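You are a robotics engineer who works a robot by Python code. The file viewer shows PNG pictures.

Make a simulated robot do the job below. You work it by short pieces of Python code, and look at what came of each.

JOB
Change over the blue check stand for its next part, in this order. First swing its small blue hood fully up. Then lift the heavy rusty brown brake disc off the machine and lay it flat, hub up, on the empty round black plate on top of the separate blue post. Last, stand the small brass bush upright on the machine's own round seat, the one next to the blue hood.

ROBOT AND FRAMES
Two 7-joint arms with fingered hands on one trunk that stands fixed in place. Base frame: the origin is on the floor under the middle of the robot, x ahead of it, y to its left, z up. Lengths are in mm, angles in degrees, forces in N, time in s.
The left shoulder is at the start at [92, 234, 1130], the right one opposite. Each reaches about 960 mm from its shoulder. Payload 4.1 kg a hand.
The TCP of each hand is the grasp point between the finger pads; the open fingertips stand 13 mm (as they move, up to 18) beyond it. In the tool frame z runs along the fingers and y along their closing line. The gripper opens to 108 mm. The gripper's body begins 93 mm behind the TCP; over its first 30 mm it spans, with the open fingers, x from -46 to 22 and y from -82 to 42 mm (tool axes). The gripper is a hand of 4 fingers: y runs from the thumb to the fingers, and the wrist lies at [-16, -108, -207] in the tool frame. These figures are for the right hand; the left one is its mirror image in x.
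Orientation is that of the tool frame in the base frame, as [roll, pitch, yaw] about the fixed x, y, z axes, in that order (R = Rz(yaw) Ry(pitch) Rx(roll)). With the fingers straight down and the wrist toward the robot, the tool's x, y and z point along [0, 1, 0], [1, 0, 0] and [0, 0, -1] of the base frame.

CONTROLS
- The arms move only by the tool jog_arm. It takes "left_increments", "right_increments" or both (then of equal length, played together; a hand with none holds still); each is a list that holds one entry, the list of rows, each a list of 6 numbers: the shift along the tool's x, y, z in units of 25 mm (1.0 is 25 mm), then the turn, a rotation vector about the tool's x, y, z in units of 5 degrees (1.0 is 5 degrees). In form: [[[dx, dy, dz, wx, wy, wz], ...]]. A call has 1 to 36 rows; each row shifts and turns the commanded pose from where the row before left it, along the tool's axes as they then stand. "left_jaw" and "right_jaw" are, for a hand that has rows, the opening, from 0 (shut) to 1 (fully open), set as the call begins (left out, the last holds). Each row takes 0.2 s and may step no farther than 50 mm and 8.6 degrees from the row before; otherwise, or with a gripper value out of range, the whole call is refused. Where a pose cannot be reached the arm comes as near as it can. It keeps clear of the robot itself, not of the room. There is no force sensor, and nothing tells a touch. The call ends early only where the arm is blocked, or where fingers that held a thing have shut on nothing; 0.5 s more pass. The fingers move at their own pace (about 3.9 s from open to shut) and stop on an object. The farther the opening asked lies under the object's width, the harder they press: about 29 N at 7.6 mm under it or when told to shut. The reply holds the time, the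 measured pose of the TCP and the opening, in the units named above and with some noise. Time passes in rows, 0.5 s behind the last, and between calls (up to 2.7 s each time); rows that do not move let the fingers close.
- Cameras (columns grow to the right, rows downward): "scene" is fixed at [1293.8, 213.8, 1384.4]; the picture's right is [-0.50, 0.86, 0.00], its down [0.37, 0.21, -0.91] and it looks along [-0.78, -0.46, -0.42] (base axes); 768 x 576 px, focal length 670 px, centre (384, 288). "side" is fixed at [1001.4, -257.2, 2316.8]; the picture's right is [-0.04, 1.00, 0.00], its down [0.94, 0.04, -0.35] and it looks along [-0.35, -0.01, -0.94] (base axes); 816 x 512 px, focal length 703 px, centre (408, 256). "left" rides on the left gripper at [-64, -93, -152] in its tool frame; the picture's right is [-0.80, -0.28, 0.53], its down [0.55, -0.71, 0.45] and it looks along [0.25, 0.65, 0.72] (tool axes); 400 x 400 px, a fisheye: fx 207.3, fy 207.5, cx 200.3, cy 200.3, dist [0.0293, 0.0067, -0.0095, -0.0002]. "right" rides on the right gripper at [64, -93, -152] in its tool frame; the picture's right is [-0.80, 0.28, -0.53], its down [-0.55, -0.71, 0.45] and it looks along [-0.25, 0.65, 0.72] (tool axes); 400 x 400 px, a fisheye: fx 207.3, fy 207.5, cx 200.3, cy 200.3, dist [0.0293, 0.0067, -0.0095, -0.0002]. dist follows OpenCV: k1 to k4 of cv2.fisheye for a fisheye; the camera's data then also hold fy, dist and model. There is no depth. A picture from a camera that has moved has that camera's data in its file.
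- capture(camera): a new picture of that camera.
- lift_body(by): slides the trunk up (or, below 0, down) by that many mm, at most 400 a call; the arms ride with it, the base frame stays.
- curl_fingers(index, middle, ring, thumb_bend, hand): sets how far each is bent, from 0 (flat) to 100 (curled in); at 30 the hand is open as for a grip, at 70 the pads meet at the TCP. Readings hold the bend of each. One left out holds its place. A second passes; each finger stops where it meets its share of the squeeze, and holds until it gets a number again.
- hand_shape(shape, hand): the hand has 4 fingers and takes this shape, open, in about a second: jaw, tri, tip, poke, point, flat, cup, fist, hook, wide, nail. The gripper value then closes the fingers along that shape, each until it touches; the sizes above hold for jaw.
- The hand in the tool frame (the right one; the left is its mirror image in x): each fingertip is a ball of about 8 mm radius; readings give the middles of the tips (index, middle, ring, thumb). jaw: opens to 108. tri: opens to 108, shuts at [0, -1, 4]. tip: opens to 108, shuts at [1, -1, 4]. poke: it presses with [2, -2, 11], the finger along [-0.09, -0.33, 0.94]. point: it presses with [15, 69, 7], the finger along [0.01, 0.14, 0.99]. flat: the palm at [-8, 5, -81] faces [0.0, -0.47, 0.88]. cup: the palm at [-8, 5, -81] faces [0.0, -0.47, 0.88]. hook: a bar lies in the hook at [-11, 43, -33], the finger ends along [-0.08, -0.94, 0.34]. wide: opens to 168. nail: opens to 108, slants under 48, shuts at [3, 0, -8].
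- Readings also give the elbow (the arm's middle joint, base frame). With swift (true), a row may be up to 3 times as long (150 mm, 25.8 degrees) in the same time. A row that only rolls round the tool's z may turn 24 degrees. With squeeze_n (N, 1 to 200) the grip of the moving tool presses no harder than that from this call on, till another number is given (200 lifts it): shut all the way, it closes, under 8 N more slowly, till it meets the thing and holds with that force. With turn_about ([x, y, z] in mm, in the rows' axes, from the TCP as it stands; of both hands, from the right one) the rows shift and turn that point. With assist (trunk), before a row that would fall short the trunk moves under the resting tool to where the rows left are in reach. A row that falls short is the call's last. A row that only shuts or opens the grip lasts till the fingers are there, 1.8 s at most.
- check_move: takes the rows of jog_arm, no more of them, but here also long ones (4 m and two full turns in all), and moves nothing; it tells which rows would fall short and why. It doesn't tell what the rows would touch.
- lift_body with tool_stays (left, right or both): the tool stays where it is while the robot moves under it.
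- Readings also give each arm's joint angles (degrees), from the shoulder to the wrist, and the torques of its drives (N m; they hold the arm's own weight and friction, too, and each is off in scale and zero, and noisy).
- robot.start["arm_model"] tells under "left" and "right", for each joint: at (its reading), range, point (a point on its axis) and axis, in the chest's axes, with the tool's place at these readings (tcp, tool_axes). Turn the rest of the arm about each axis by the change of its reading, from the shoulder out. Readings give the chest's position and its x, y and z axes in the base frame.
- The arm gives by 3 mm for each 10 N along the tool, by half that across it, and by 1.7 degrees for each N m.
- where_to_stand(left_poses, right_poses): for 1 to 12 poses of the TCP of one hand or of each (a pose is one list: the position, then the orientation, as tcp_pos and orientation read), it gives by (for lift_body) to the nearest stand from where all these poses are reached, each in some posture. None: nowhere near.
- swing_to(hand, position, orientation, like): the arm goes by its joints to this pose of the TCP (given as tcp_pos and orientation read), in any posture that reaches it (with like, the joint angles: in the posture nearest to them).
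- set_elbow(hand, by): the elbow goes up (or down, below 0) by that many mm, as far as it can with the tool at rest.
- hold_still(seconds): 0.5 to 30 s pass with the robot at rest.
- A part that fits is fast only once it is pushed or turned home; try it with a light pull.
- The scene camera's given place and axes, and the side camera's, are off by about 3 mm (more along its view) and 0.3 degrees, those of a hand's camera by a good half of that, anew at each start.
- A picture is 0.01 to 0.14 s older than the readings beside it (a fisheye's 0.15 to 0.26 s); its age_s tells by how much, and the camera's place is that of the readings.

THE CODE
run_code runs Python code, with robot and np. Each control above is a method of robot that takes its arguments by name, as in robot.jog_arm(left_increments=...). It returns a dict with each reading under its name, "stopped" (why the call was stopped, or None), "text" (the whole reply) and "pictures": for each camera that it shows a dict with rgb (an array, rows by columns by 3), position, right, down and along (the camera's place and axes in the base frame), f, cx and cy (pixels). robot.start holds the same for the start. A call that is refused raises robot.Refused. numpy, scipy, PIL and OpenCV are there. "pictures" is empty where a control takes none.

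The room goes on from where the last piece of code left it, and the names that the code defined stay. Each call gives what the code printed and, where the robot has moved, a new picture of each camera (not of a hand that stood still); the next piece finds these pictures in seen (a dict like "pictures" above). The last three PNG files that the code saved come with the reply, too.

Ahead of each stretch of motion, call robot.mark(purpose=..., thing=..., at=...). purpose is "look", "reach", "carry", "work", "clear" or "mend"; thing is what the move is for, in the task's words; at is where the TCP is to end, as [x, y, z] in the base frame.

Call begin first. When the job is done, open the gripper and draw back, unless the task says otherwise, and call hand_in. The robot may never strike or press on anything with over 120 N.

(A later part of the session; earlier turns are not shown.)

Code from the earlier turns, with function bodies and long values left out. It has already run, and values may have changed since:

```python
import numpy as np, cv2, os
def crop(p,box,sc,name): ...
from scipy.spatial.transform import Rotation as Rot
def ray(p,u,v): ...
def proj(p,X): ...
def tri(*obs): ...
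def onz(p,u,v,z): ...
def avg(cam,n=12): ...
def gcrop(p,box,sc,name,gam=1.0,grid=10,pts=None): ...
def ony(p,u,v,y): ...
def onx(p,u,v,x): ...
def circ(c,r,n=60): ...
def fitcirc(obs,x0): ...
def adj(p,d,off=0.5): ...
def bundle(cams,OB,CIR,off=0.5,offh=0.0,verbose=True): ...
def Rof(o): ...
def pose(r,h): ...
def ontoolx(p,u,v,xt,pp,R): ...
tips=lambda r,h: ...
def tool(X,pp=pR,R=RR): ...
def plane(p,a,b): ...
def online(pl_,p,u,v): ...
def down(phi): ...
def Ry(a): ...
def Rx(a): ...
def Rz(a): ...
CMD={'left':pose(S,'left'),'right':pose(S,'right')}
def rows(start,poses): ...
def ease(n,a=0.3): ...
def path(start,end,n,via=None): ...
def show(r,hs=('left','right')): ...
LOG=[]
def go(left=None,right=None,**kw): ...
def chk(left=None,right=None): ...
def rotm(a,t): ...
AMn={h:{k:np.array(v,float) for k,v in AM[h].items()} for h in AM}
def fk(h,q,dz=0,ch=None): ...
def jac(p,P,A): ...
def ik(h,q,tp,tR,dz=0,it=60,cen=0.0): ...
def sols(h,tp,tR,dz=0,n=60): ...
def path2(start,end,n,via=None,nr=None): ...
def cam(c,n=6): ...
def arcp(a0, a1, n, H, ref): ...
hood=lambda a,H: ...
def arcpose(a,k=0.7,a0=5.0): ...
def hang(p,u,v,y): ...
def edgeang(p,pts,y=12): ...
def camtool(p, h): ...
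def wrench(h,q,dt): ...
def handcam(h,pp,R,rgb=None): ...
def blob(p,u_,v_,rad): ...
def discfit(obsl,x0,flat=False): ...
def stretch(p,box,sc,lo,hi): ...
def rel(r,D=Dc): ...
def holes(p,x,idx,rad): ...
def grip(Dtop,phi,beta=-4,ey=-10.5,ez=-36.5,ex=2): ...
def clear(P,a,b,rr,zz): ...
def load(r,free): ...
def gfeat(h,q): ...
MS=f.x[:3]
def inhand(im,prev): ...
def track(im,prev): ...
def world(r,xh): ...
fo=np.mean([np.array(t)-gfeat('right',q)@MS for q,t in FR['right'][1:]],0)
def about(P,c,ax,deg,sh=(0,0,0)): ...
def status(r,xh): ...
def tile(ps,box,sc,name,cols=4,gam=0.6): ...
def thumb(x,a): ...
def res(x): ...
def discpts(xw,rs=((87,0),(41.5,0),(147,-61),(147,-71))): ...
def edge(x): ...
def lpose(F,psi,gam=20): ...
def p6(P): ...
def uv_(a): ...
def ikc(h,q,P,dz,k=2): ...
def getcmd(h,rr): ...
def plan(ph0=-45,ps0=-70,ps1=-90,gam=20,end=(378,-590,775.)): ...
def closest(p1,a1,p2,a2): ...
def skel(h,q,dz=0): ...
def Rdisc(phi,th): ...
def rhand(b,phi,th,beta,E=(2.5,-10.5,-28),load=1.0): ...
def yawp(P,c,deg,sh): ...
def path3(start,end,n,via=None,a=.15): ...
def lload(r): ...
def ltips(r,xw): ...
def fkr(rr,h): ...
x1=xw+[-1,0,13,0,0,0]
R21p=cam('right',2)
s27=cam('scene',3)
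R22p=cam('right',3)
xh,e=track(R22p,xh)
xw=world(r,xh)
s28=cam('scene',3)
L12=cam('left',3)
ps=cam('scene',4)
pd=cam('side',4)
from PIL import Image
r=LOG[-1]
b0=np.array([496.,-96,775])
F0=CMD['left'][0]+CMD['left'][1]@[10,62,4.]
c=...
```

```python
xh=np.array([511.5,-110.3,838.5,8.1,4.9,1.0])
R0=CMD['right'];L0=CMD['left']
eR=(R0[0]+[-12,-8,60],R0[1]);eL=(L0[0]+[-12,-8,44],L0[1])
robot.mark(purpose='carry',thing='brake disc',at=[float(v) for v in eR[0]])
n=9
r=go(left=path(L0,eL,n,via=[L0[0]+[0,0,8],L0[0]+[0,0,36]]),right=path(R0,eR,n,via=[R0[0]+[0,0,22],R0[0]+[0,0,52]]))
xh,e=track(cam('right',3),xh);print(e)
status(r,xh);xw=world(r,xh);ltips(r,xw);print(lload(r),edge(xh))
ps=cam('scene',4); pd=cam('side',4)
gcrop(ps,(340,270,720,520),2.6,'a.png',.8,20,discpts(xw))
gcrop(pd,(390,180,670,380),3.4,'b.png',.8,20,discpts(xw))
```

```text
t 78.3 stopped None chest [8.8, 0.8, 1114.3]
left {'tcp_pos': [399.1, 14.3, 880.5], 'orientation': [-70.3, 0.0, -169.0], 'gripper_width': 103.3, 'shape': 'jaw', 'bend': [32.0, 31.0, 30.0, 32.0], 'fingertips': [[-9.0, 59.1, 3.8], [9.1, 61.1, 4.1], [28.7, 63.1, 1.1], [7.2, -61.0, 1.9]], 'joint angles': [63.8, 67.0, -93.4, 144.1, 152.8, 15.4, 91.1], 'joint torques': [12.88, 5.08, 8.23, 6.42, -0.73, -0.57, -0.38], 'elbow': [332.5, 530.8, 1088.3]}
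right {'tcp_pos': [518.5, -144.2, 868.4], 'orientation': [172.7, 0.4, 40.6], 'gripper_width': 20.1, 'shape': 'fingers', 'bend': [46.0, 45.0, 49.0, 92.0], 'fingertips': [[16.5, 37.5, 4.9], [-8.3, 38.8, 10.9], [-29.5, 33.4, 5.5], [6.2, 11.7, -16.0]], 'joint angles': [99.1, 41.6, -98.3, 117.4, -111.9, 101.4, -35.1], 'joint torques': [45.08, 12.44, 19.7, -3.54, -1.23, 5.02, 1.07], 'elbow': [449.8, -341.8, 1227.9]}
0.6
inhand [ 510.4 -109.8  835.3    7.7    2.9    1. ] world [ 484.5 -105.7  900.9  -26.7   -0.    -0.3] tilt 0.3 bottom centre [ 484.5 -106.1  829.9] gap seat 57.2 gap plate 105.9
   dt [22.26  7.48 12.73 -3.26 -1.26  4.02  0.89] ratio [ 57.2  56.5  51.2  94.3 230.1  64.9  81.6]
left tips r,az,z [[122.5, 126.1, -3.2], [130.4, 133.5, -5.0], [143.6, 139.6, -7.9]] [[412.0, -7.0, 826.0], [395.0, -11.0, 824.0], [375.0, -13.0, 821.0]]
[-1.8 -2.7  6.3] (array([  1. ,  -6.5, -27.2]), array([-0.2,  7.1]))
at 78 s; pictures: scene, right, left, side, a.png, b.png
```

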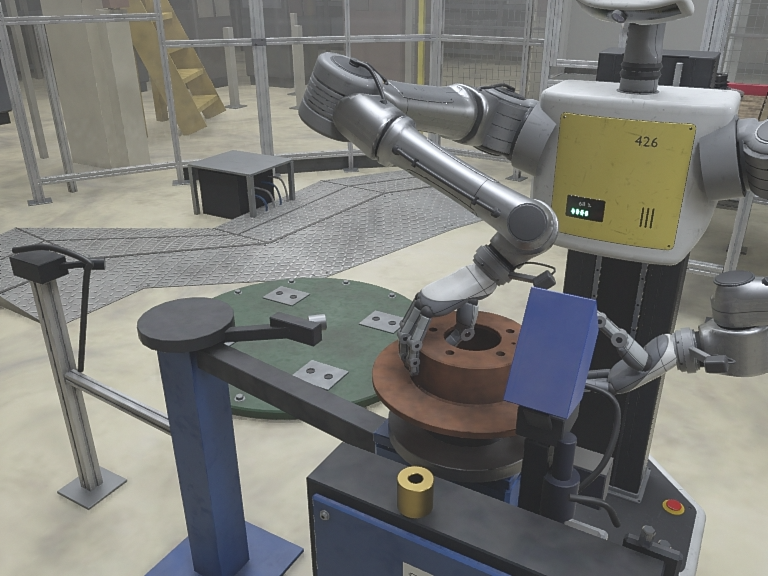

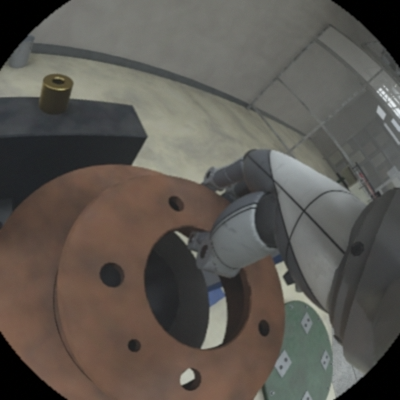

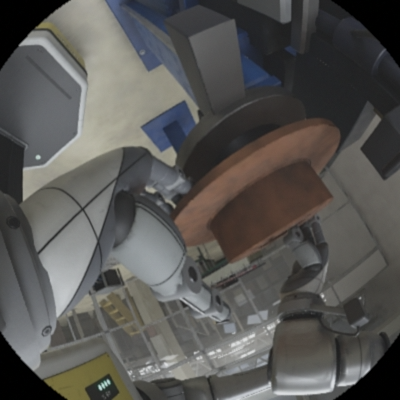

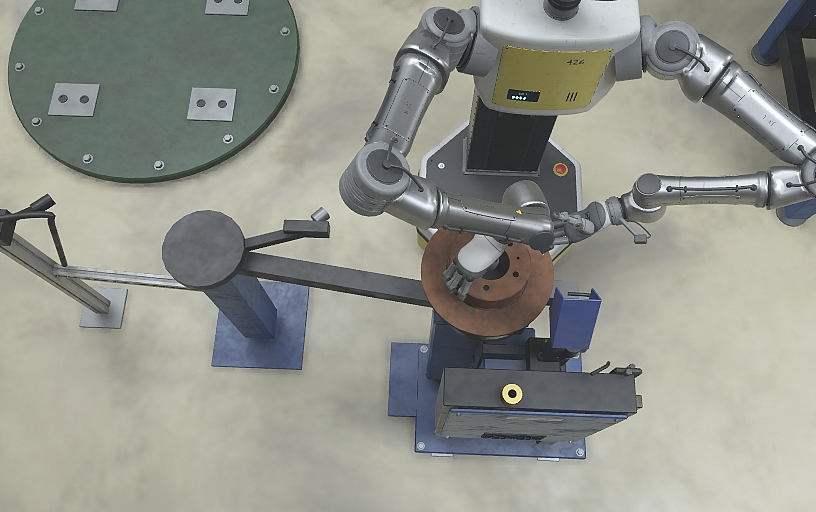

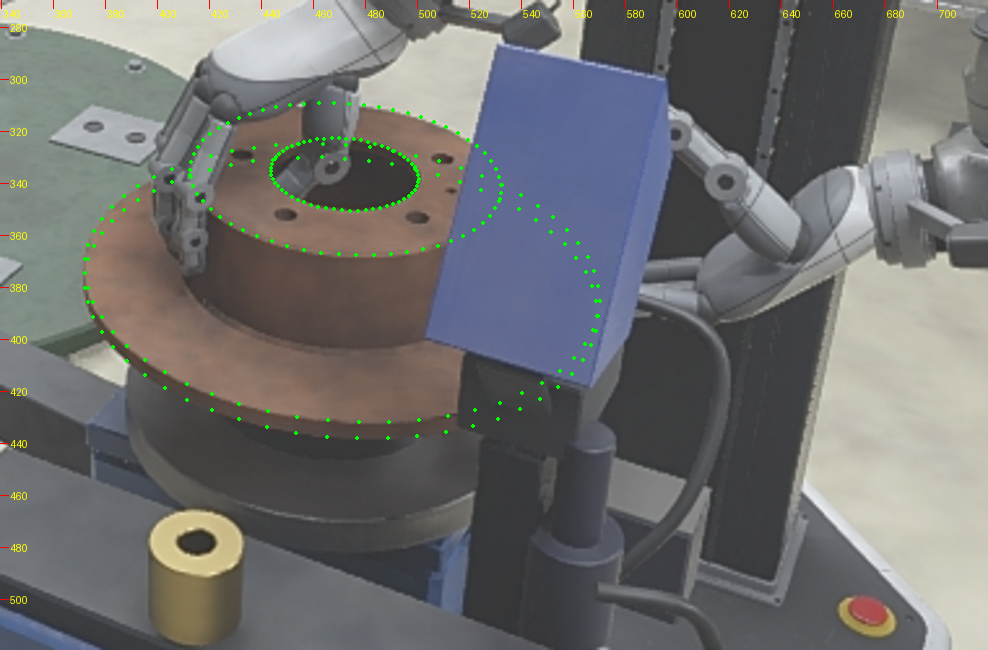

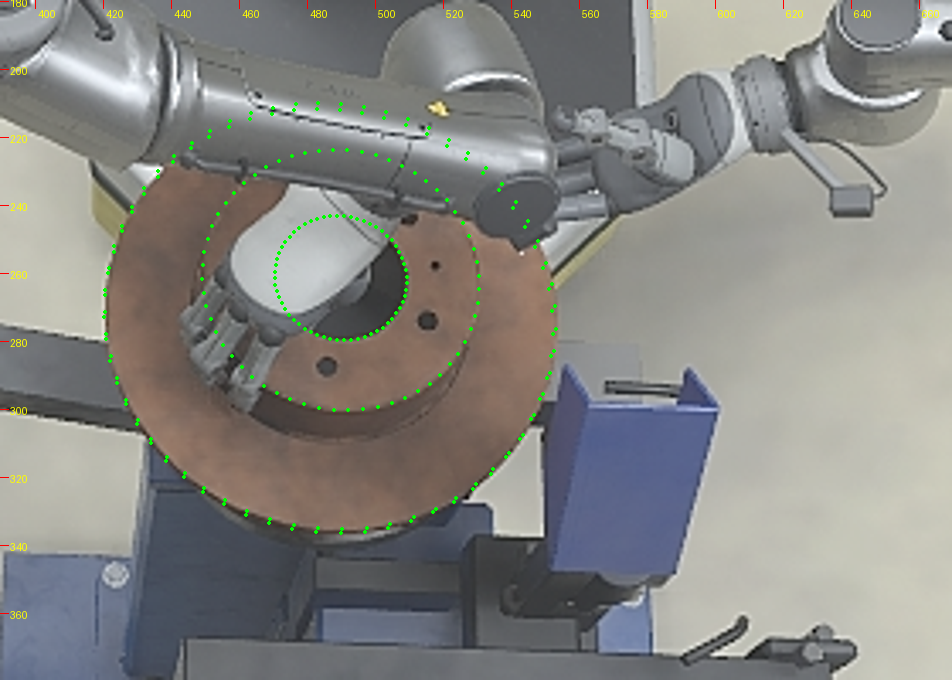

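```python
R1=CMD['right'];L1=CMD['left'];r1=r
b1=np.array([484.5,-106.1,829.9]);AH=-40.
F1=L1[0]+L1[1]@[10,62,4.];T1=tips(r,'left')[1];print(F1,T1)
def both(b,yaw,tilt,psi,dr=0.,dl=(0,0,0)):
    b=np.array(b,float);a=AH+yaw
    PR=yawp(R1,b1,yaw,b-b1)
    d=T1-b1;d[:2]*=1+dr/np.hypot(*d[:2]);t=b+Rz(yaw)@d
    hk=b+uv_(a)*41.5+[0,0,64.5];ax=np.cross(uv_(a),[0,0,1.])
    t=hk+Rot.from_rotvec(np.radians(tilt)*ax).apply(t-hk)
    return lpose(t+F1-T1+np.array(dl),psi),PR,t
n=24;S=ease(n,.35)
cp=[b1,np.array([440,-235,838.]),np.array([395,-450,832.]),np.array([380,-570,797.])]
def bez(cp,s):
    c=cp
    while len(c)>1:c=[(1-s)*a+s*b for a,b in zip(c[:-1],c[1:])]
    return c[0]
PL=[];PRs=[]
for s in S:
    b=bez(cp,s);l,pr,t=both(b,-37*s,4*max(0,(s-.6)/.4),-79-9*s,-4*s);PL.append(l);PRs.append(pr)
    print(round(s,2),b.round(),t.round(),p6(pr))
c=robot.check_move(left_increments=[rows(L1,PL)],right_increments=[rows(R1,PRs)]);print(c['text'])
ql=np.array(r['left_joint angles']);qr=np.array(r['right_joint angles'])
for i,(l,pr) in enumerate(zip(PL,PRs)):
    ql,e1=ik('left',ql,*l);qr,e2=ik('right',qr,*pr)
    if i%3==2:print(i,ql.round(),skel('left',ql)[0][1:4].round().tolist(),round(e1,1),qr.round(),round(e2,1))
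print(AMn['left']['range'].T,AMn['right']['range'].T)
```

```text
[391.40286926 -12.69084572 827.        ] [394.83372228 -11.44357568 824.35824027]
0.0 [ 484. -108.  830.] [395. -13. 824.] [516.4115981389241, -144.09584724771852, 883.1383383341952, 174.5, 1.2722218725854067e-14, 39.85899390243903]
0.02 [ 482. -112.  830.] [394. -17. 825.] [514.6145831997045, -148.81096422737363, 883.4068913171722, 174.5, 0.0, 39.4359756097561]
0.03 [ 480. -120.  831.] [392. -23. 825.] [511.6157451949032, -156.8094776497187, 883.8294439700437, 174.49999999999997, 0.0, 38.73094512195124]
0.06 [ 476. -131.  831.] [391. -33. 826.] [507.4116074356566, -168.28863573192783, 884.3674036955882, 174.49999999999997, 0.0, 37.743902439024396]
0.1 [ 472. -145.  832.] [388. -45. 826.] [502.0017919935745, -183.499131181677, 884.9646626195267, 174.5, 0.0, 36.474847560975626]
0.14 [ 466. -164.  832.] [386. -62. 827.] [495.393517104469, -202.71965621199305, 885.5455193523503, 174.49999999999997, 0.0, 34.92378048780489]
0.19 [ 460. -186.  833.] [383. -82. 827.] [487.60739043439787, -226.22420196652624, 886.0120069688172, 174.49999999999997, 1.2722218725854067e-14, 33.090701219512205]
0.24 [ 452. -213.  833.] [ 379. -106.  828.] [478.6845054907885, -254.24211381344116, 886.2406272051137, 174.49999999999997, 0.0, 30.975609756097576]
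0.31 [ 444. -244.  833.] [ 376. -135.  827.] [468.81142368900123, -286.52200368299805, 886.0830882491671, 174.49999999999997, 0.0, 28.60670731707318]
0.37 [ 436. -276.  832.] [ 372. -164.  827.] [459.1148648252537, -319.47593216053644, 885.4659201809483, 174.49999999999997, 1.2722218725854067e-14, 26.237804878048788]
0.44 [ 429. -309.  831.] [ 370. -194.  826.] [449.6458693640361, -352.81704640976955, 884.3656605228116, 174.5, 1.2722218725854067e-14, 23.868902439024406]
0.5 [ 421. -341.  830.] [ 367. -225.  824.] [440.4555446918446, -386.2586195788723, 882.7588467971103, 174.5, -1.2722218725854067e-14, 21.50000000000001]
0.56 [ 414. -374.  827.] [ 365. -256.  822.] [431.5950598526269, -419.51405345892783, 880.6220165261979, 174.5, 0.0, 19.13109756097562]
0.63 [ 408. -406.  825.] [ 364. -286.  818.] [423.11564017784684, -452.2968809225014, 877.9317072324275, 174.5, -1.2722218725854067e-14, 16.762195121951223]
0.69 [ 401. -437.  822.] [ 363. -317.  813.] [415.0685618203423, -484.3207681381716, 874.6644564381531, 174.49999999999997, 0.0, 14.393292682926841]
0.76 [ 396. -468.  818.] [ 363. -347.  808.] [407.5051462013201, -515.2995165572373, 870.796801665728, 174.49999999999997, 0.0, 12.024390243902447]
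0.81 [ 391. -494.  814.] [ 363. -373.  802.] [401.2026544803896, -541.8428453120123, 866.8170634913871, 174.5, 0.0, 9.909298780487806]
0.86 [ 388. -516.  810.] [ 363. -395.  797.] [396.11377429869304, -563.8313387562428, 862.9527540678669, 174.49999999999997, 0.0, 8.07621951219513]
0.9 [ 385. -533.  806.] [ 364. -412.  792.] [392.09713635756276, -581.596868192168, 859.373326453111, 174.5, 0.0, 6.525152439024397]
0.94 [ 383. -547.  803.] [ 365. -426.  788.] [389.0188107129035, -595.4998374627488, 856.2286956095187, 174.49999999999997, 0.0, 5.256097560975602]
0.97 [ 382. -557.  800.] [ 366. -437.  784.] [386.75945706606905, -605.8893637198756, 853.6459726011067, 174.49999999999997, 1.2722218725854067e-14, 4.269054878048786]
0.98 [ 381. -564.  799.] [ 366. -444.  782.] [385.22017957179315, -613.0707201674257, 851.7267925730032, 174.49999999999997, 0.0, 3.56402439024391]
1.0 [ 380. -569.  797.] [ 367. -448.  780.] [384.32708286983456, -617.2800276078789, 850.5452365132788, 174.5, 0.0, 3.1410060975609873]
1.0 [ 380. -570.  797.] [ 367. -450.  780.] [384.03452739036044, -618.6661844327743, 850.1463467971104, 174.49999999999997, 0.0, 3.0000000000000044]
every row is in reach
left fingertips at the last pose, as now bent (base frame): [[382.0, -449.0, 786.0], [364.0, -451.0, 784.0], [345.0, -449.0, 782.0], [364.0, -407.0, 898.0]]
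right fingertips at the last pose, as now bent (base frame): [[403.0, -655.0, 848.0], [377.0, -658.0, 843.0], [357.0, -654.0, 848.0], [391.0, -629.0, 867.0]]
2 [ 66.  65. -94. 144. 155.  17.  91.] [[325.0, 537.0, 1105.0], [374.0, 522.0, 1073.0], [337.0, 207.0, 978.0]] 0.0 [ 100.   45.  -97.  118. -109.  101.  -37.] 0.0
5 [ 70.  57. -96. 143. 158.  22.  90.] [[365.0, 502.0, 1100.0], [411.0, 479.0, 1068.0], [336.0, 170.0, 980.0]] 0.0 [  99.   52.  -98.  123. -109.  101.  -35.] 0.0
8 [ 76.  43. -98. 139. 162.  32.  91.] [[424.0, 421.0, 1094.0], [464.0, 388.0, 1065.0], [331.0, 98.0, 980.0]] 0.0 [  98.   65. -102.  129. -112.  100.  -35.] 0.0
11 [  84.   27. -100.  131.  163.   39.   99.] [[467.0, 307.0, 1107.0], [498.0, 266.0, 1081.0], [321.0, 8.0, 976.0]] 0.0 [  97.   82. -106.  132. -116.   97.  -41.] 0.0
14 [  88.   13. -100.  118.  164.   39.  104.] [[474.0, 208.0, 1110.0], [498.0, 165.0, 1087.0], [318.0, -83.0, 964.0]] 0.0 [  95.   97. -110.  130. -122.   91.  -50.] 0.0
17 [ 89.   2. -99. 104. 164.  33. 107.] [[462.0, 139.0, 1098.0], [481.0, 98.0, 1078.0], [322.0, -159.0, 947.0]] 0.0 [  93.  106. -112.  123. -124.   85.  -57.] 0.0
20 [ 89.  -4. -99.  95. 163.  29. 108.] [[450.0, 106.0, 1084.0], [468.0, 67.0, 1066.0], [326.0, -201.0, 934.0]] 0.0 [  92.  109. -114.  119. -125.   82.  -59.] 0.0
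23 [ 89.  -5. -99.  92. 162.  27. 109.] [[446.0, 96.0, 1079.0], [463.0, 57.0, 1062.0], [328.0, -213.0, 929.0]] 0.0 [  91.  109. -114.  117. -125.   81.  -59.] 0.0
[[ -66.  -23. -147.    2. -164. -115. -172.]
 [ 170.  147.  147.  144.  164.  115.  172.]] [[ -66.  -23. -147.    2. -164. -115. -172.]
 [ 170.  147.  147.  144.  164.  115.  172.]]
at 78 s; pictures: scene, side
```

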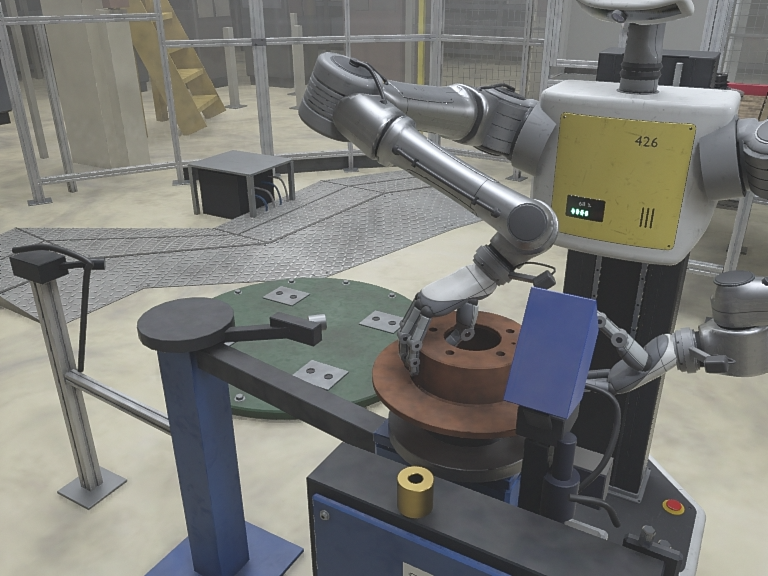

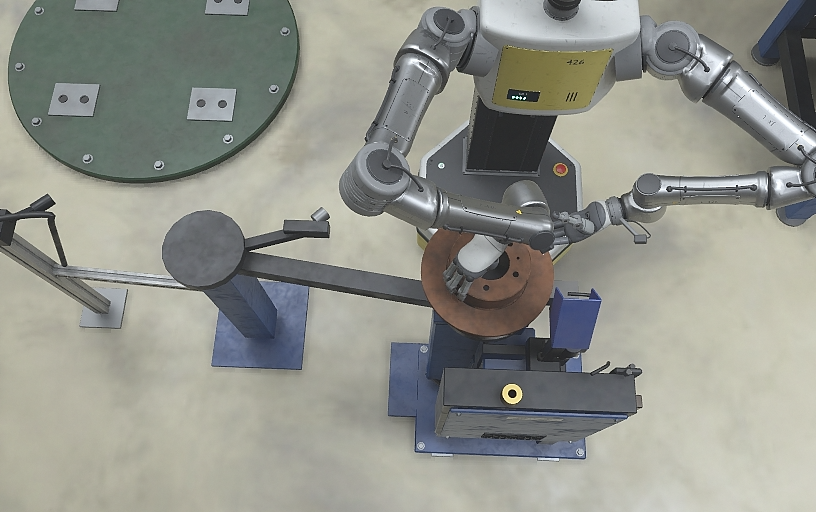

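```python
for h in('left','right'):
    sk,p,R,A=skel(h,r[h+'_joint angles']);print(h,sk.round().tolist(),A[3].round(2),r[h+'_elbow'])
skr,_,_,Ar=skel('right',r['right_joint angles']);skl,_,_,Al=skel('left',r['left_joint angles'])
def sph(p,c,rad,n=48):
    d=c-np.array(p['position']);d/=np.linalg.norm(d);a=np.cross(d,[0,1,0.3]);a/=np.linalg.norm(a);b=np.cross(d,a);t=np.linspace(0,2*np.pi,n,endpoint=False)
    return c+rad*(np.cos(t)[:,None]*a+np.sin(t)[:,None]*b)
def lin(sk):return np.concatenate([np.linspace(a,b,15) for a,b in zip(sk[:-1],sk[1:])])
er=np.array(r['right_elbow']);el=np.array(r['left_elbow'])
gcrop(pd,(320,110,480,270),5,'a.png',.8,20,np.r_[lin(skr),sph(pd,er,60),sph(pd,er,80),[er]])
gcrop(ps,(280,30,460,210),4.5,'b.png',.8,20,np.r_[lin(skr),sph(ps,er,60),sph(ps,er,80),[er]])
gcrop(pd,(620,20,816,270),3.5,'c.png',.8,20,np.r_[lin(skl),sph(pd,el,60),sph(pd,el,80),[el]])
```

```text
left [[90.0, 236.0, 1122.0], [312.0, 548.0, 1104.0], [360.0, 534.0, 1071.0], [332.0, 220.0, 975.0], [331.0, 239.0, 912.0]] [-0.48  0.3  -0.83] [332.5, 530.8, 1088.3]
right [[92.0, -232.0, 1134.0], [437.0, -366.0, 1234.0], [481.0, -338.0, 1225.0], [470.0, -39.0, 1086.0], [412.0, -53.0, 1060.0]] [-0.1   0.42  0.9 ] [449.8, -341.8, 1227.9]
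at 78 s; pictures: a.png, b.png, c.png
```

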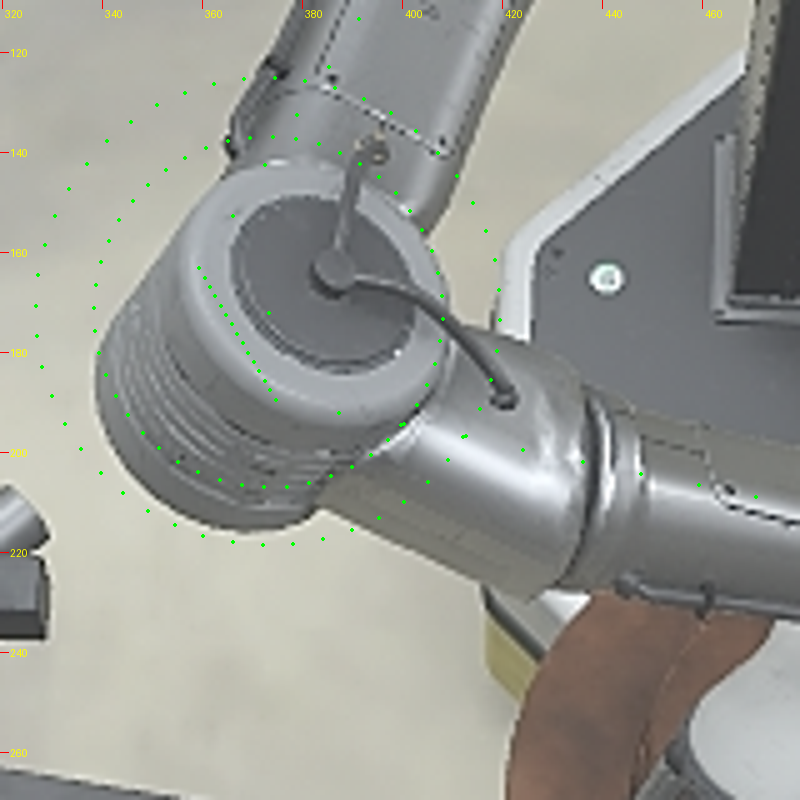

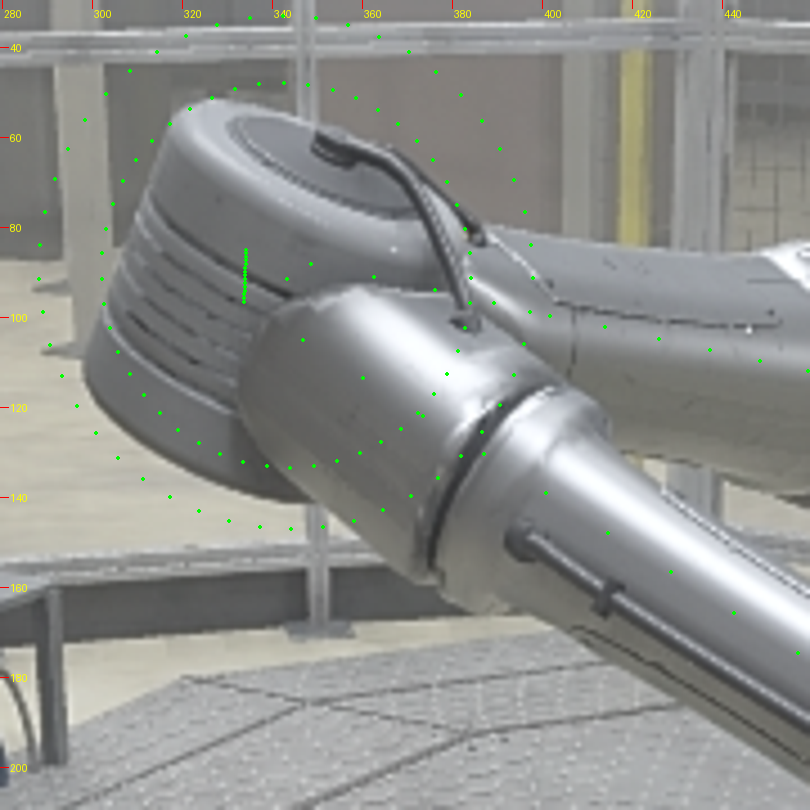

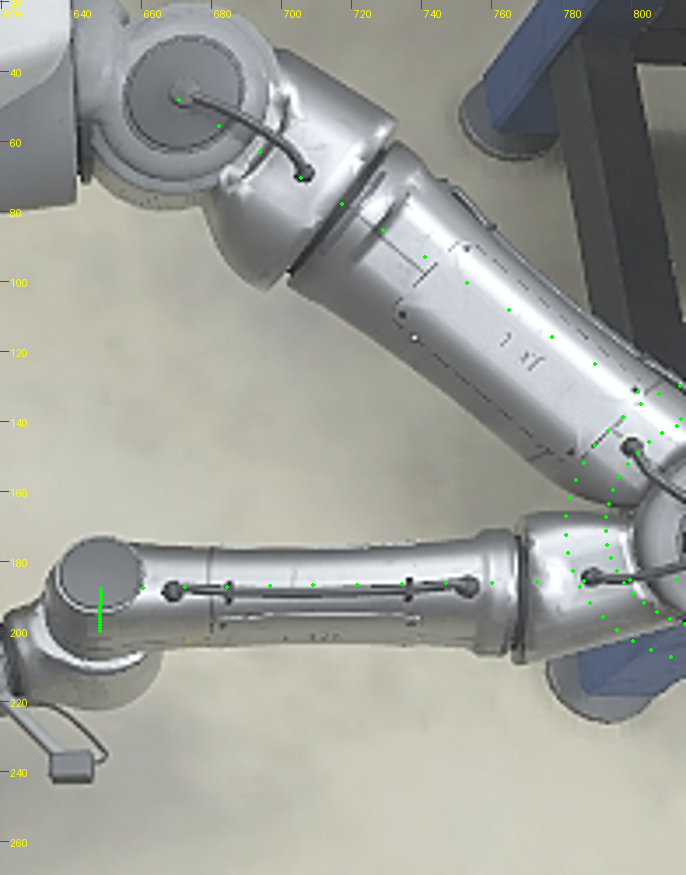

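```python
robot.mark(purpose='carry',thing='brake disc',at=[float(v) for v in PRs[-1][0]])
r=go(left=PL,right=PRs)
xh,e=track(cam('right',3),xh);print(e)
status(r,xh);xw=world(r,xh);ltips(r,xw);print(lload(r),edge(xh))
ps=cam('scene',4); pd=cam('side',4)
BL=np.array([[x,y,761.] for x in(347,375) for y in np.linspace(-585,-475,12)])
gcrop(ps,(120,180,460,400),2.9,'a.png',.8,20,np.r_[discpts(xw),BL])
gcrop(pd,(150,130,450,330),3.3,'b.png',.8,20,np.r_[discpts(xw),BL])
```

```text
t 83.6 stopped None chest [7.9, -10.7, 1114.3]
left {'tcp_pos': [372.7, -427.3, 834.9], 'orientation': [-70.5, 0.0, -178.0], 'gripper_width': 104.0, 'shape': 'jaw', 'bend': [31.0, 30.0, 30.0, 32.0], 'fingertips': [[-8.9, 60.2, 3.7], [10.1, 62.4, 4.8], [27.9, 61.9, -0.3], [7.2, -61.0, 1.9]], 'joint angles': [87.3, -4.6, -98.0, 92.9, 163.5, 27.9, 105.4], 'joint torques': [15.62, 2.42, 12.56, 2.1, -1.38, 0.83, -0.45], 'elbow': [436.1, 76.6, 1060.0]}
right {'tcp_pos': [385.9, -624.4, 833.6], 'orientation': [173.0, 0.3, 3.7], 'gripper_width': 22.0, 'shape': 'fingers', 'bend': [45.0, 43.0, 48.0, 91.0], 'fingertips': [[17.0, 37.8, 5.8], [-9.5, 40.2, 11.3], [-29.3, 35.0, 4.7], [6.4, 9.7, -14.2]], 'joint angles': [86.9, 107.6, -112.5, 118.4, -127.8, 81.0, -55.6], 'joint torques': [26.52, 7.18, 22.57, -3.29, -2.37, 3.01, 1.04], 'elbow': [116.9, -602.9, 1233.6]}
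Traceback (most recent call last):
  File "code68", line 4, in <module>
    xh,e=track(cam('right',3),xh);print(e)
         ~~~~~^^^^^^^^^^^^^^^^^^^
  File "code39", line 6, in track
    for _ in range(3):prev,e=inhand(im,prev)
                             ~~~~~~^^^^^^^^^
  File "code38", line 7, in inhand
    hc=handcam('right',*g2,im['rgb']);return discfit(holes(hc,prev,[0,2,4],15)+holes(hc,prev,[3],14),prev)
  File "code27", line 3, in handcam
    p0=S['pictures'][h];p_,R_=pose(S,h);q=dict(p0);M=R@R_.T
       ~^^^^^^^^^^^^
IndexError: only integers, slices (`:`), ellipsis (`...`), numpy.newaxis (`None`) and integer or boolean arrays are valid indices
at 84 s; pictures: scene, right, left, side
```

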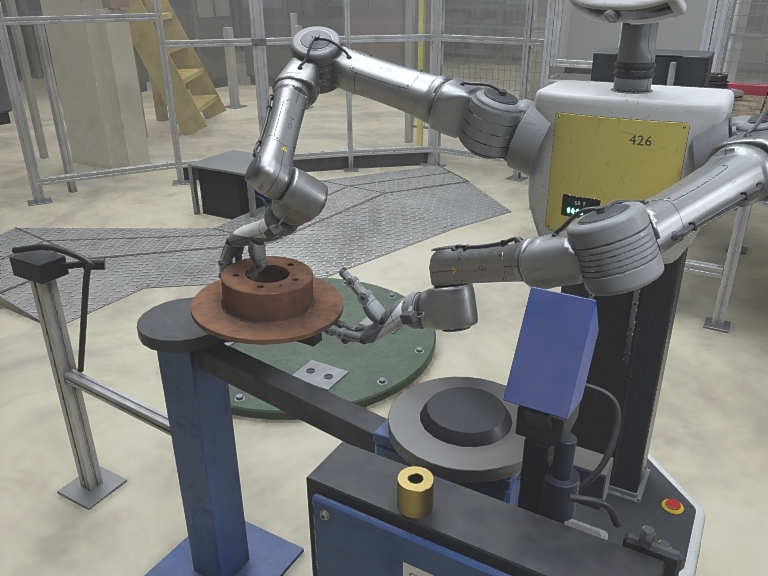

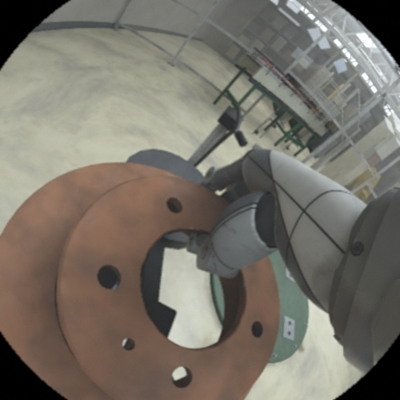

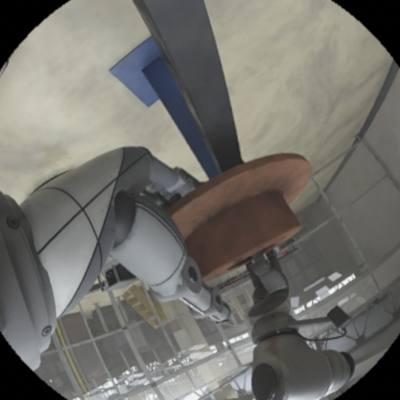

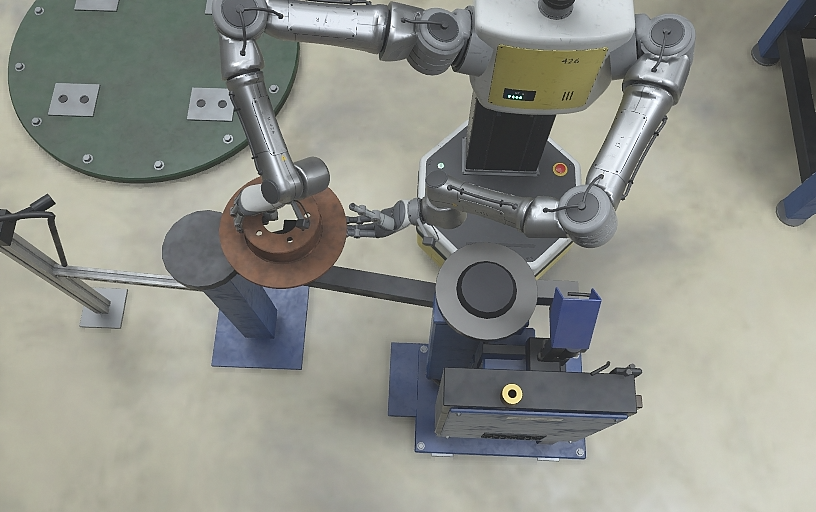

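```python
S=robot.start
xh,e=track(cam('right',3),xh);print(e)
status(r,xh);xw=world(r,xh);ltips(r,xw);print(lload(r),edge(xh));print(r['chest axes'])
ps=cam('scene',4); pd=cam('side',4)
BL=np.array([[x,y,761.] for x in(347,375) for y in np.linspace(-585,-475,12)])
gcrop(ps,(120,180,460,400),2.9,'a.png',.8,20,np.r_[discpts(xw),BL,tips(r,'left')])
gcrop(pd,(150,130,450,330),3.3,'b.png',.8,20,np.r_[discpts(xw),BL,tips(r,'left')])
gcrop(ps,(270,280,400,370),7,'c.png',.6,10,np.r_[BL,tips(r,'left')])
```

```text
0.35
inhand [ 510.1 -109.8  829.8    7.5   -0.2    0.7] world [ 381.7 -573.4  860.9  -63.8   -0.6   -3. ] tilt 3.1 bottom centre [ 382.4 -577.1  790. ] gap seat -12.1 gap plate 68.6
   dt [15.69  4.75 15.47 -2.79 -2.    2.3   0.86] ratio [53.8 46.6 56.5 52.1 61.  58.5 78.8]
left tips r,az,z [[126.9, 90.0, -4.0], [126.0, 98.7, -5.6], [134.2, 106.0, -6.4]] [[382.0, -451.0, 779.0], [363.0, -453.0, 778.0], [346.0, -449.0, 776.0]]
[-0.9 -2.6  6.5] (array([  0.9,  -6.6, -24. ]), array([-0.7,  4. ]))
[[1.0, 0.0001, -0.0071], [0.0, 1.0, 0.0089], [0.0071, -0.0089, 0.9999]]
at 84 s; pictures: a.png, b.png, c.png
```

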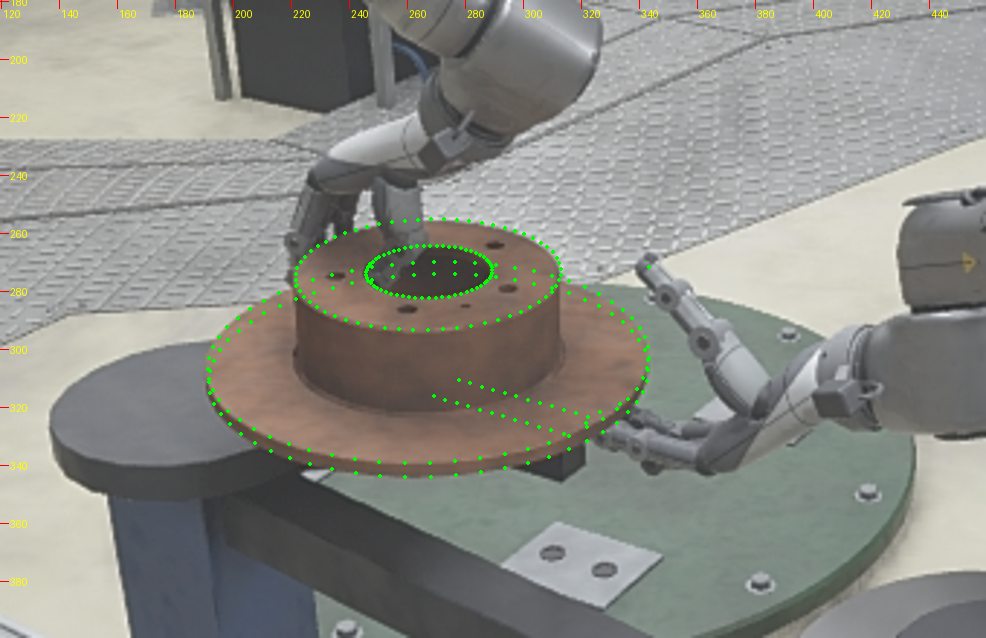

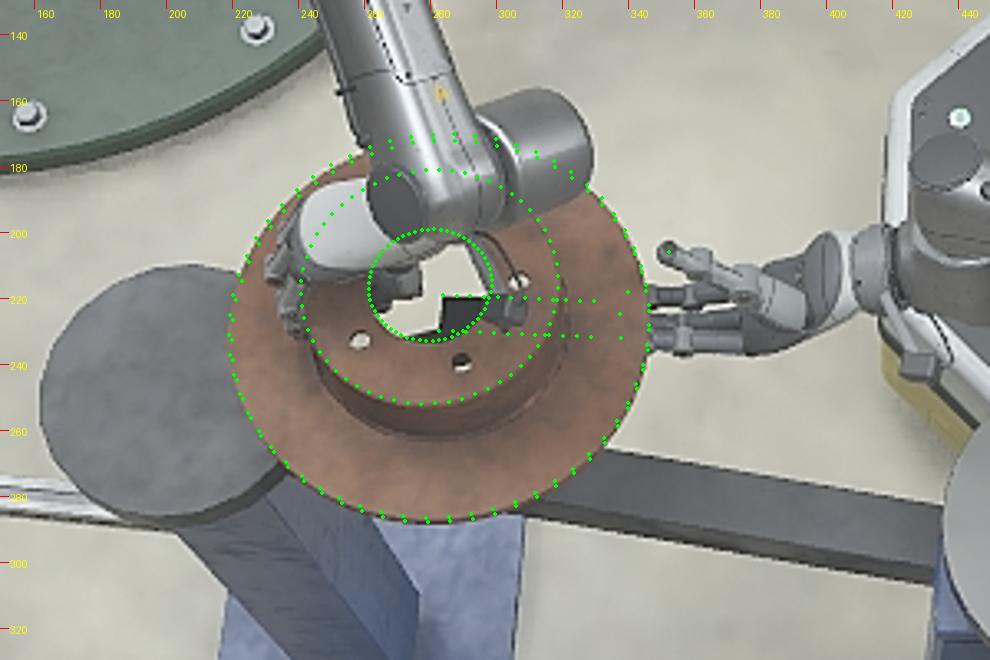

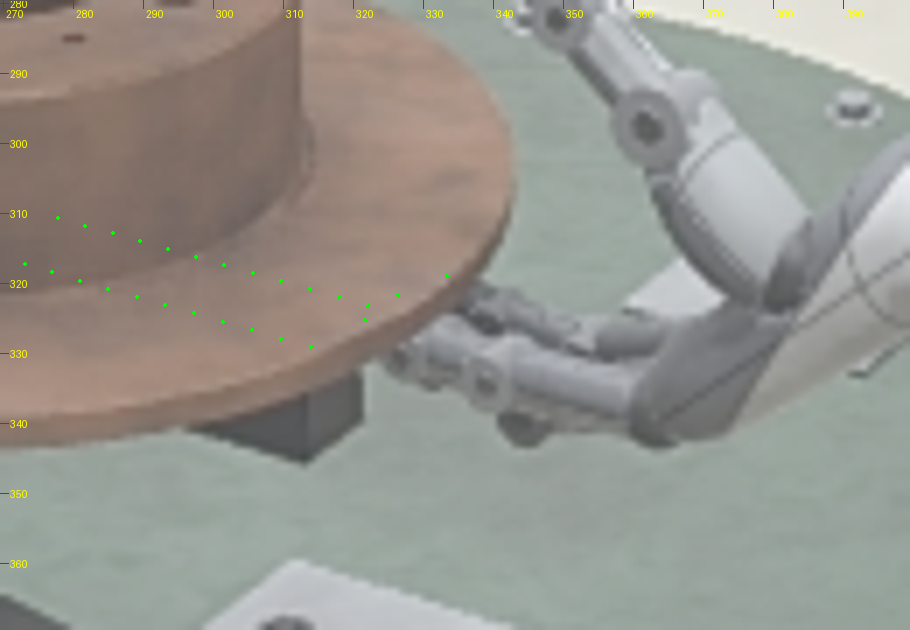

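```python
for i,l in enumerate(LOG):
    if l['time_s']<38:continue
    q=l['right_joint angles'];p,R,P,A=fk('right',q)
    dt=np.array(l['right_joint torques'])-gfeat('right',q)@MS-fo
    hk=p+R@[1,-6.5,-26];J=np.c_[np.cross(A,hk-P)/1000,A@R[:,0]]
    f=np.linalg.lstsq(J*np.array([1,1,1,1,3,3,3.])[:,None],dt*np.array([1,1,1,1,3,3,3.]),rcond=None)[0]
    print(i,l['time_s'],l['stopped'],l['right_tcp_pos'],l['right_orientation'],l['right_bend'],l['right_fingertips'][1],l['right_fingertips'][3],f.round(1))
for l in LOG:
    if l['stopped']:print(l['text'][:600])
```

```text
13 38.4 None [558.8, -124.2, 809.7] [173.4, -0.3, 75.1] [30.0, 30.0, 30.0, 45.0] [-9.7, 62.1, 4.2] [-4.9, -40.6, 3.2] [ -1.8   2.7 -26.5  -0.3]
14 39.6 None [549.3, -123.0, 813.6] [172.4, -0.1, 75.0] [29.0, 30.0, 30.0, 33.0] [-9.7, 62.1, 4.2] [-6.6, -61.7, 0.6] [-2.6  0.6 -0.1 -0.2]
15 42.2 None [557.2, -121.5, 802.1] [175.7, 0.1, 75.4] [30.0, 30.0, 30.0, 80.0] [-9.7, 62.1, 4.2] [2.9, 3.6, -0.9] [ 6.7 -3.   0.2  0.4]
16 43.5 None [559.5, -121.7, 797.1] [173.3, 0.3, 74.7] [45.0, 48.0, 53.0, 98.0] [-7.9, 34.3, 7.4] [8.0, 19.5, -21.2] [ 3.3 -0.7 16.4  2.4]
17 45.1 None [558.7, -122.3, 802.4] [173.6, 0.6, 74.8] [48.0, 48.0, 53.0, 95.0] [-9.4, 34.2, 9.5] [7.5, 18.2, -22.4] [ 3.2 -1.6 55.9  2.1]
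18 46.3 None [559.8, -123.3, 812.7] [172.4, 0.5, 74.9] [47.0, 47.0, 52.0, 95.0] [-8.5, 35.0, 9.5] [7.6, 15.6, -20.1] [ 1.4 -0.1 58.5  2.3]
19 47.5 None [560.0, -121.8, 821.4] [172.5, 0.5, 74.9] [46.0, 46.0, 51.0, 93.0] [-8.3, 37.2, 10.3] [6.1, 14.2, -17.2] [ 2.7  0.2 61.8  2.7]
20 50.1 None [562.8, -122.3, 833.8] [172.3, 0.4, 75.0] [45.0, 44.0, 49.0, 92.0] [-9.6, 39.8, 10.5] [5.6, 11.1, -14.8] [ 1.5  0.5 64.1  3. ]
21 51.9 None [550.8, -120.4, 863.1] [164.7, 0.4, 75.2] [45.0, 44.0, 49.0, 90.0] [-9.5, 38.8, 9.4] [6.3, 9.9, -14.1] [-0.8  0.  62.5  2.4]
22 55.2 None [553.1, -119.1, 873.3] [164.6, 0.3, 75.3] [45.0, 43.0, 49.0, 89.0] [-9.5, 40.4, 10.2] [5.4, 5.9, -11.9] [ 0.8 -0.2 64.8  2.9]
23 58.4 stopped in row 5 (right hand): the arm was blocked; the commanded pose is now the measured one [550.5, -118.9, 869.2] [159.4, -0.1, 75.5] [47.0, 46.0, 51.0, 90.0] [-9.2, 36.5, 9.9] [5.2, 6.6, -14.2] [ 1.  -1.1 61.1  2.2]
24 62.9 None [556.1, -113.6, 808.0] [173.2, 0.2, 75.5] [45.0, 45.0, 49.0, 95.0] [-9.0, 38.3, 11.0] [7.4, 14.9, -19.9] [-2.7  1.5 51.1  1.4]
25 65.8 None [531.1, -134.7, 809.5] [172.9, -0.2, 41.2] [46.0, 44.0, 48.0, 94.0] [-9.3, 39.0, 11.6] [7.2, 14.2, -18.0] [-1.4  1.1 46.6  1.2]
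26 72.2 None [530.7, -134.8, 809.5] [172.9, -0.1, 41.1] [46.0, 44.0, 48.0, 95.0] [-9.3, 39.0, 11.6] [7.1, 14.1, -17.3] [-1.1  1.1 46.1  1.1]
27 74.0 None [530.8, -134.8, 809.7] [173.0, -0.1, 41.1] [46.0, 44.0, 48.0, 94.0] [-9.3, 39.0, 11.6] [6.7, 13.8, -18.5] [-0.2 -0.8 46.   1.6]
28 75.5 None [531.3, -135.1, 809.5] [173.2, 0.2, 40.6] [46.0, 45.0, 49.0, 94.0] [-8.3, 38.8, 10.9] [6.7, 13.8, -18.5] [ 5.   0.6 51.8  1.8]
29 76.0 None [531.6, -135.2, 809.9] [173.2, 0.0, 40.7] [46.0, 45.0, 49.0, 94.0] [-8.3, 38.8, 10.9] [6.7, 13.8, -18.5] [ 1.9  0.1 44.6  1.3]
30 78.3 None [518.5, -144.2, 868.4] [172.7, 0.4, 40.6] [46.0, 45.0, 49.0, 92.0] [-8.3, 38.8, 10.9] [6.2, 11.7, -16.0] [ 2.5 -0.4 53.9  1.4]
31 83.6 None [385.9, -624.4, 833.6] [173.0, 0.3, 3.7] [45.0, 43.0, 48.0, 91.0] [-9.5, 40.2, 11.3] [6.4, 9.7, -14.2] [ 0.1  1.7 54.   1.4]
time_s: 58.4
left_tcp_pos: [609.8, 221.9, 1147.8]
left_orientation: [-179.9, 12.2, -0.1]
left_gripper_width: 103.0
left_shape: jaw
left_bend: [30.0, 30.0, 30.0, 32.0]
left_fingertips: [[-8.5, 61.5, 3.3], [9.8, 61.8, 4.0], [27.1, 62.7, -0.6], [7.2, -61.0, 1.9]]
left_joint angles: [81.1, 58.2, -34.5, 83.7, 125.3, -103.3, -26.9]
left_joint torques: [17.15, 7.93, 6.78, 0.74, 0.14, 0.68, -0.18]
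left_elbow: [391.7, 466.1, 1182.7]
right_tcp_pos: [550.5, -118.9, 869.2]
right_orientation: [159.4, -0.1, 75.5]
right_gripper_width: 21.6
right_shape: fingers
right_bend: [47.0, 46.0, 51.0, 90.0]
right_finge
at 84 s; pictures: none, as the robot has not moved
```

```python
L2=CMD['left'];eL=(L2[0]+[1,-4,-38],L2[1])
robot.mark(purpose='carry',thing='brake disc',at=[float(v) for v in eL[0]])
r=go(left=path(L2,eL,7))
show(r,['right'])
def hload(l):
    q=l['right_joint angles'];p,R,P,A=fk('right',q);w=np.array([1,1,1,1,3,3,3.])
    dt=np.array(l['right_joint torques'])-gfeat('right',q)@MS-fo
    hk=p+R@[1,-6.5,-26];J=np.c_[np.cross(A,hk-P)/1000,A@R[:,0]]
    return np.linalg.lstsq(J*w[:,None],dt*w,rcond=None)[0].round(1)
def under(xw,pts):
    Rd=Rot.from_euler('zyx',xw[3:],degrees=True).as_matrix();d=(np.array(pts,float)-xw[:3])@Rd
    return np.c_[np.hypot(d[:,0],d[:,1]),-(d[:,2]+71)].round(1)
def lowrim(xw):
    P=discpts(xw,((147,-71),));return P[np.argmin(P[:,2])].round(1)
imr=cam('right',3);ps=cam('scene',4); pd=cam('side',4)
xh_prev=xh.copy()
for dz,dr in((0,0),(-5,-4),(-10,-8)):
    x_,e=track(imr,xh_prev+[0,0,dz,0,dr,0]);print(x_,e)
    if e<1.2:xh=x_
status(r,xh);xw=world(r,xh);ltips(r,xw);print(lload(r),hload(r),edge(xh),under(xw,[[347,-475,761],[375,-475,761]]),lowrim(xw))
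gcrop(ps,(120,180,460,400),2.9,'a.png',.8,20,np.r_[discpts(xw),BL,tips(r,'left')])
gcrop(pd,(150,130,450,330),3.3,'b.png',.8,20,np.r_[discpts(xw),BL,tips(r,'left')])
gcrop(ps,(270,280,400,370),7,'c.png',.6,10,np.r_[BL,tips(r,'left')])
```

```text
t 86.3 stopped None chest [6.7, -8.6, 1115.4]
left {'tcp_pos': [373.8, -429.2, 802.4], 'orientation': [-70.1, -0.1, -178.1], 'gripper_width': 104.7, 'shape': 'jaw', 'bend': [31.0, 30.0, 30.0, 32.0], 'fingertips': [[-8.0, 58.6, 5.0], [9.1, 60.2, 3.7], [27.9, 61.9, -0.3], [7.2, -61.0, 1.9]], 'joint angles': [78.1, -5.1, -95.9, 87.7, 163.5, 22.8, 96.1], 'joint torques': [13.45, 0.79, 7.38, 1.7, -0.28, 0.09, -0.2], 'elbow': [425.3, 91.1, 1010.0]}
t 86.3 stopped None chest [6.7, -8.6, 1115.4]
right {'tcp_pos': [385.4, -624.6, 833.0], 'orientation': [171.9, 0.8, 2.9], 'gripper_width': 24.7, 'shape': 'fingers', 'bend': [44.0, 43.0, 48.0, 86.0], 'fingertips': [[16.2, 38.1, 5.8], [-9.6, 40.9, 11.3], [-29.3, 35.0, 4.7], [3.1, 5.6, -10.0]], 'joint angles': [86.6, 106.3, -112.7, 118.2, -128.2, 82.2, -54.2], 'joint torques': [27.09, 9.11, 22.24, -4.72, -2.83, 3.37, 0.82], 'elbow': [125.7, -603.6, 1233.7]}
[ 507.6 -108.6  821.3    6.6   -5.6   -2.3] 0.26
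[ 507.6 -108.6  821.3    6.6   -5.6   -2.3] 0.26
[ 507.6 -108.6  821.3    6.6   -5.6   -2.3] 0.26
inhand [ 507.6 -108.6  821.3    6.6   -5.6   -2.3] world [ 382.4 -570.9  850.6  -65.3    1.   -10.2] tilt 10.2 bottom centre [ 381.2 -583.5  780.7] gap seat -100.4 gap plate 69.5
   dt [15.94  6.5  15.22 -4.25 -2.46  2.62  0.64] ratio [54.4 62.3 57.  77.5 66.4 55.9 63.7]
left tips r,az,z [[133.5, 89.4, -8.2], [134.8, 96.9, -10.4], [141.2, 104.7, -13.1]] [[383.0, -454.0, 749.0], [365.0, -453.0, 747.0], [347.0, -451.0, 744.0]]
[ 0.2 -2.9 -2.6] [ 0.6 -3.1 55.3  2.2] (array([  0.7,  -9.1, -20. ]), array([ 0.8, -2. ])) [[115.4   0.8]
 [110.4   0.3]] [ 394.7 -439.5  754.6]
at 86 s; pictures: scene, right, left, side, a.png, b.png, c.png
```

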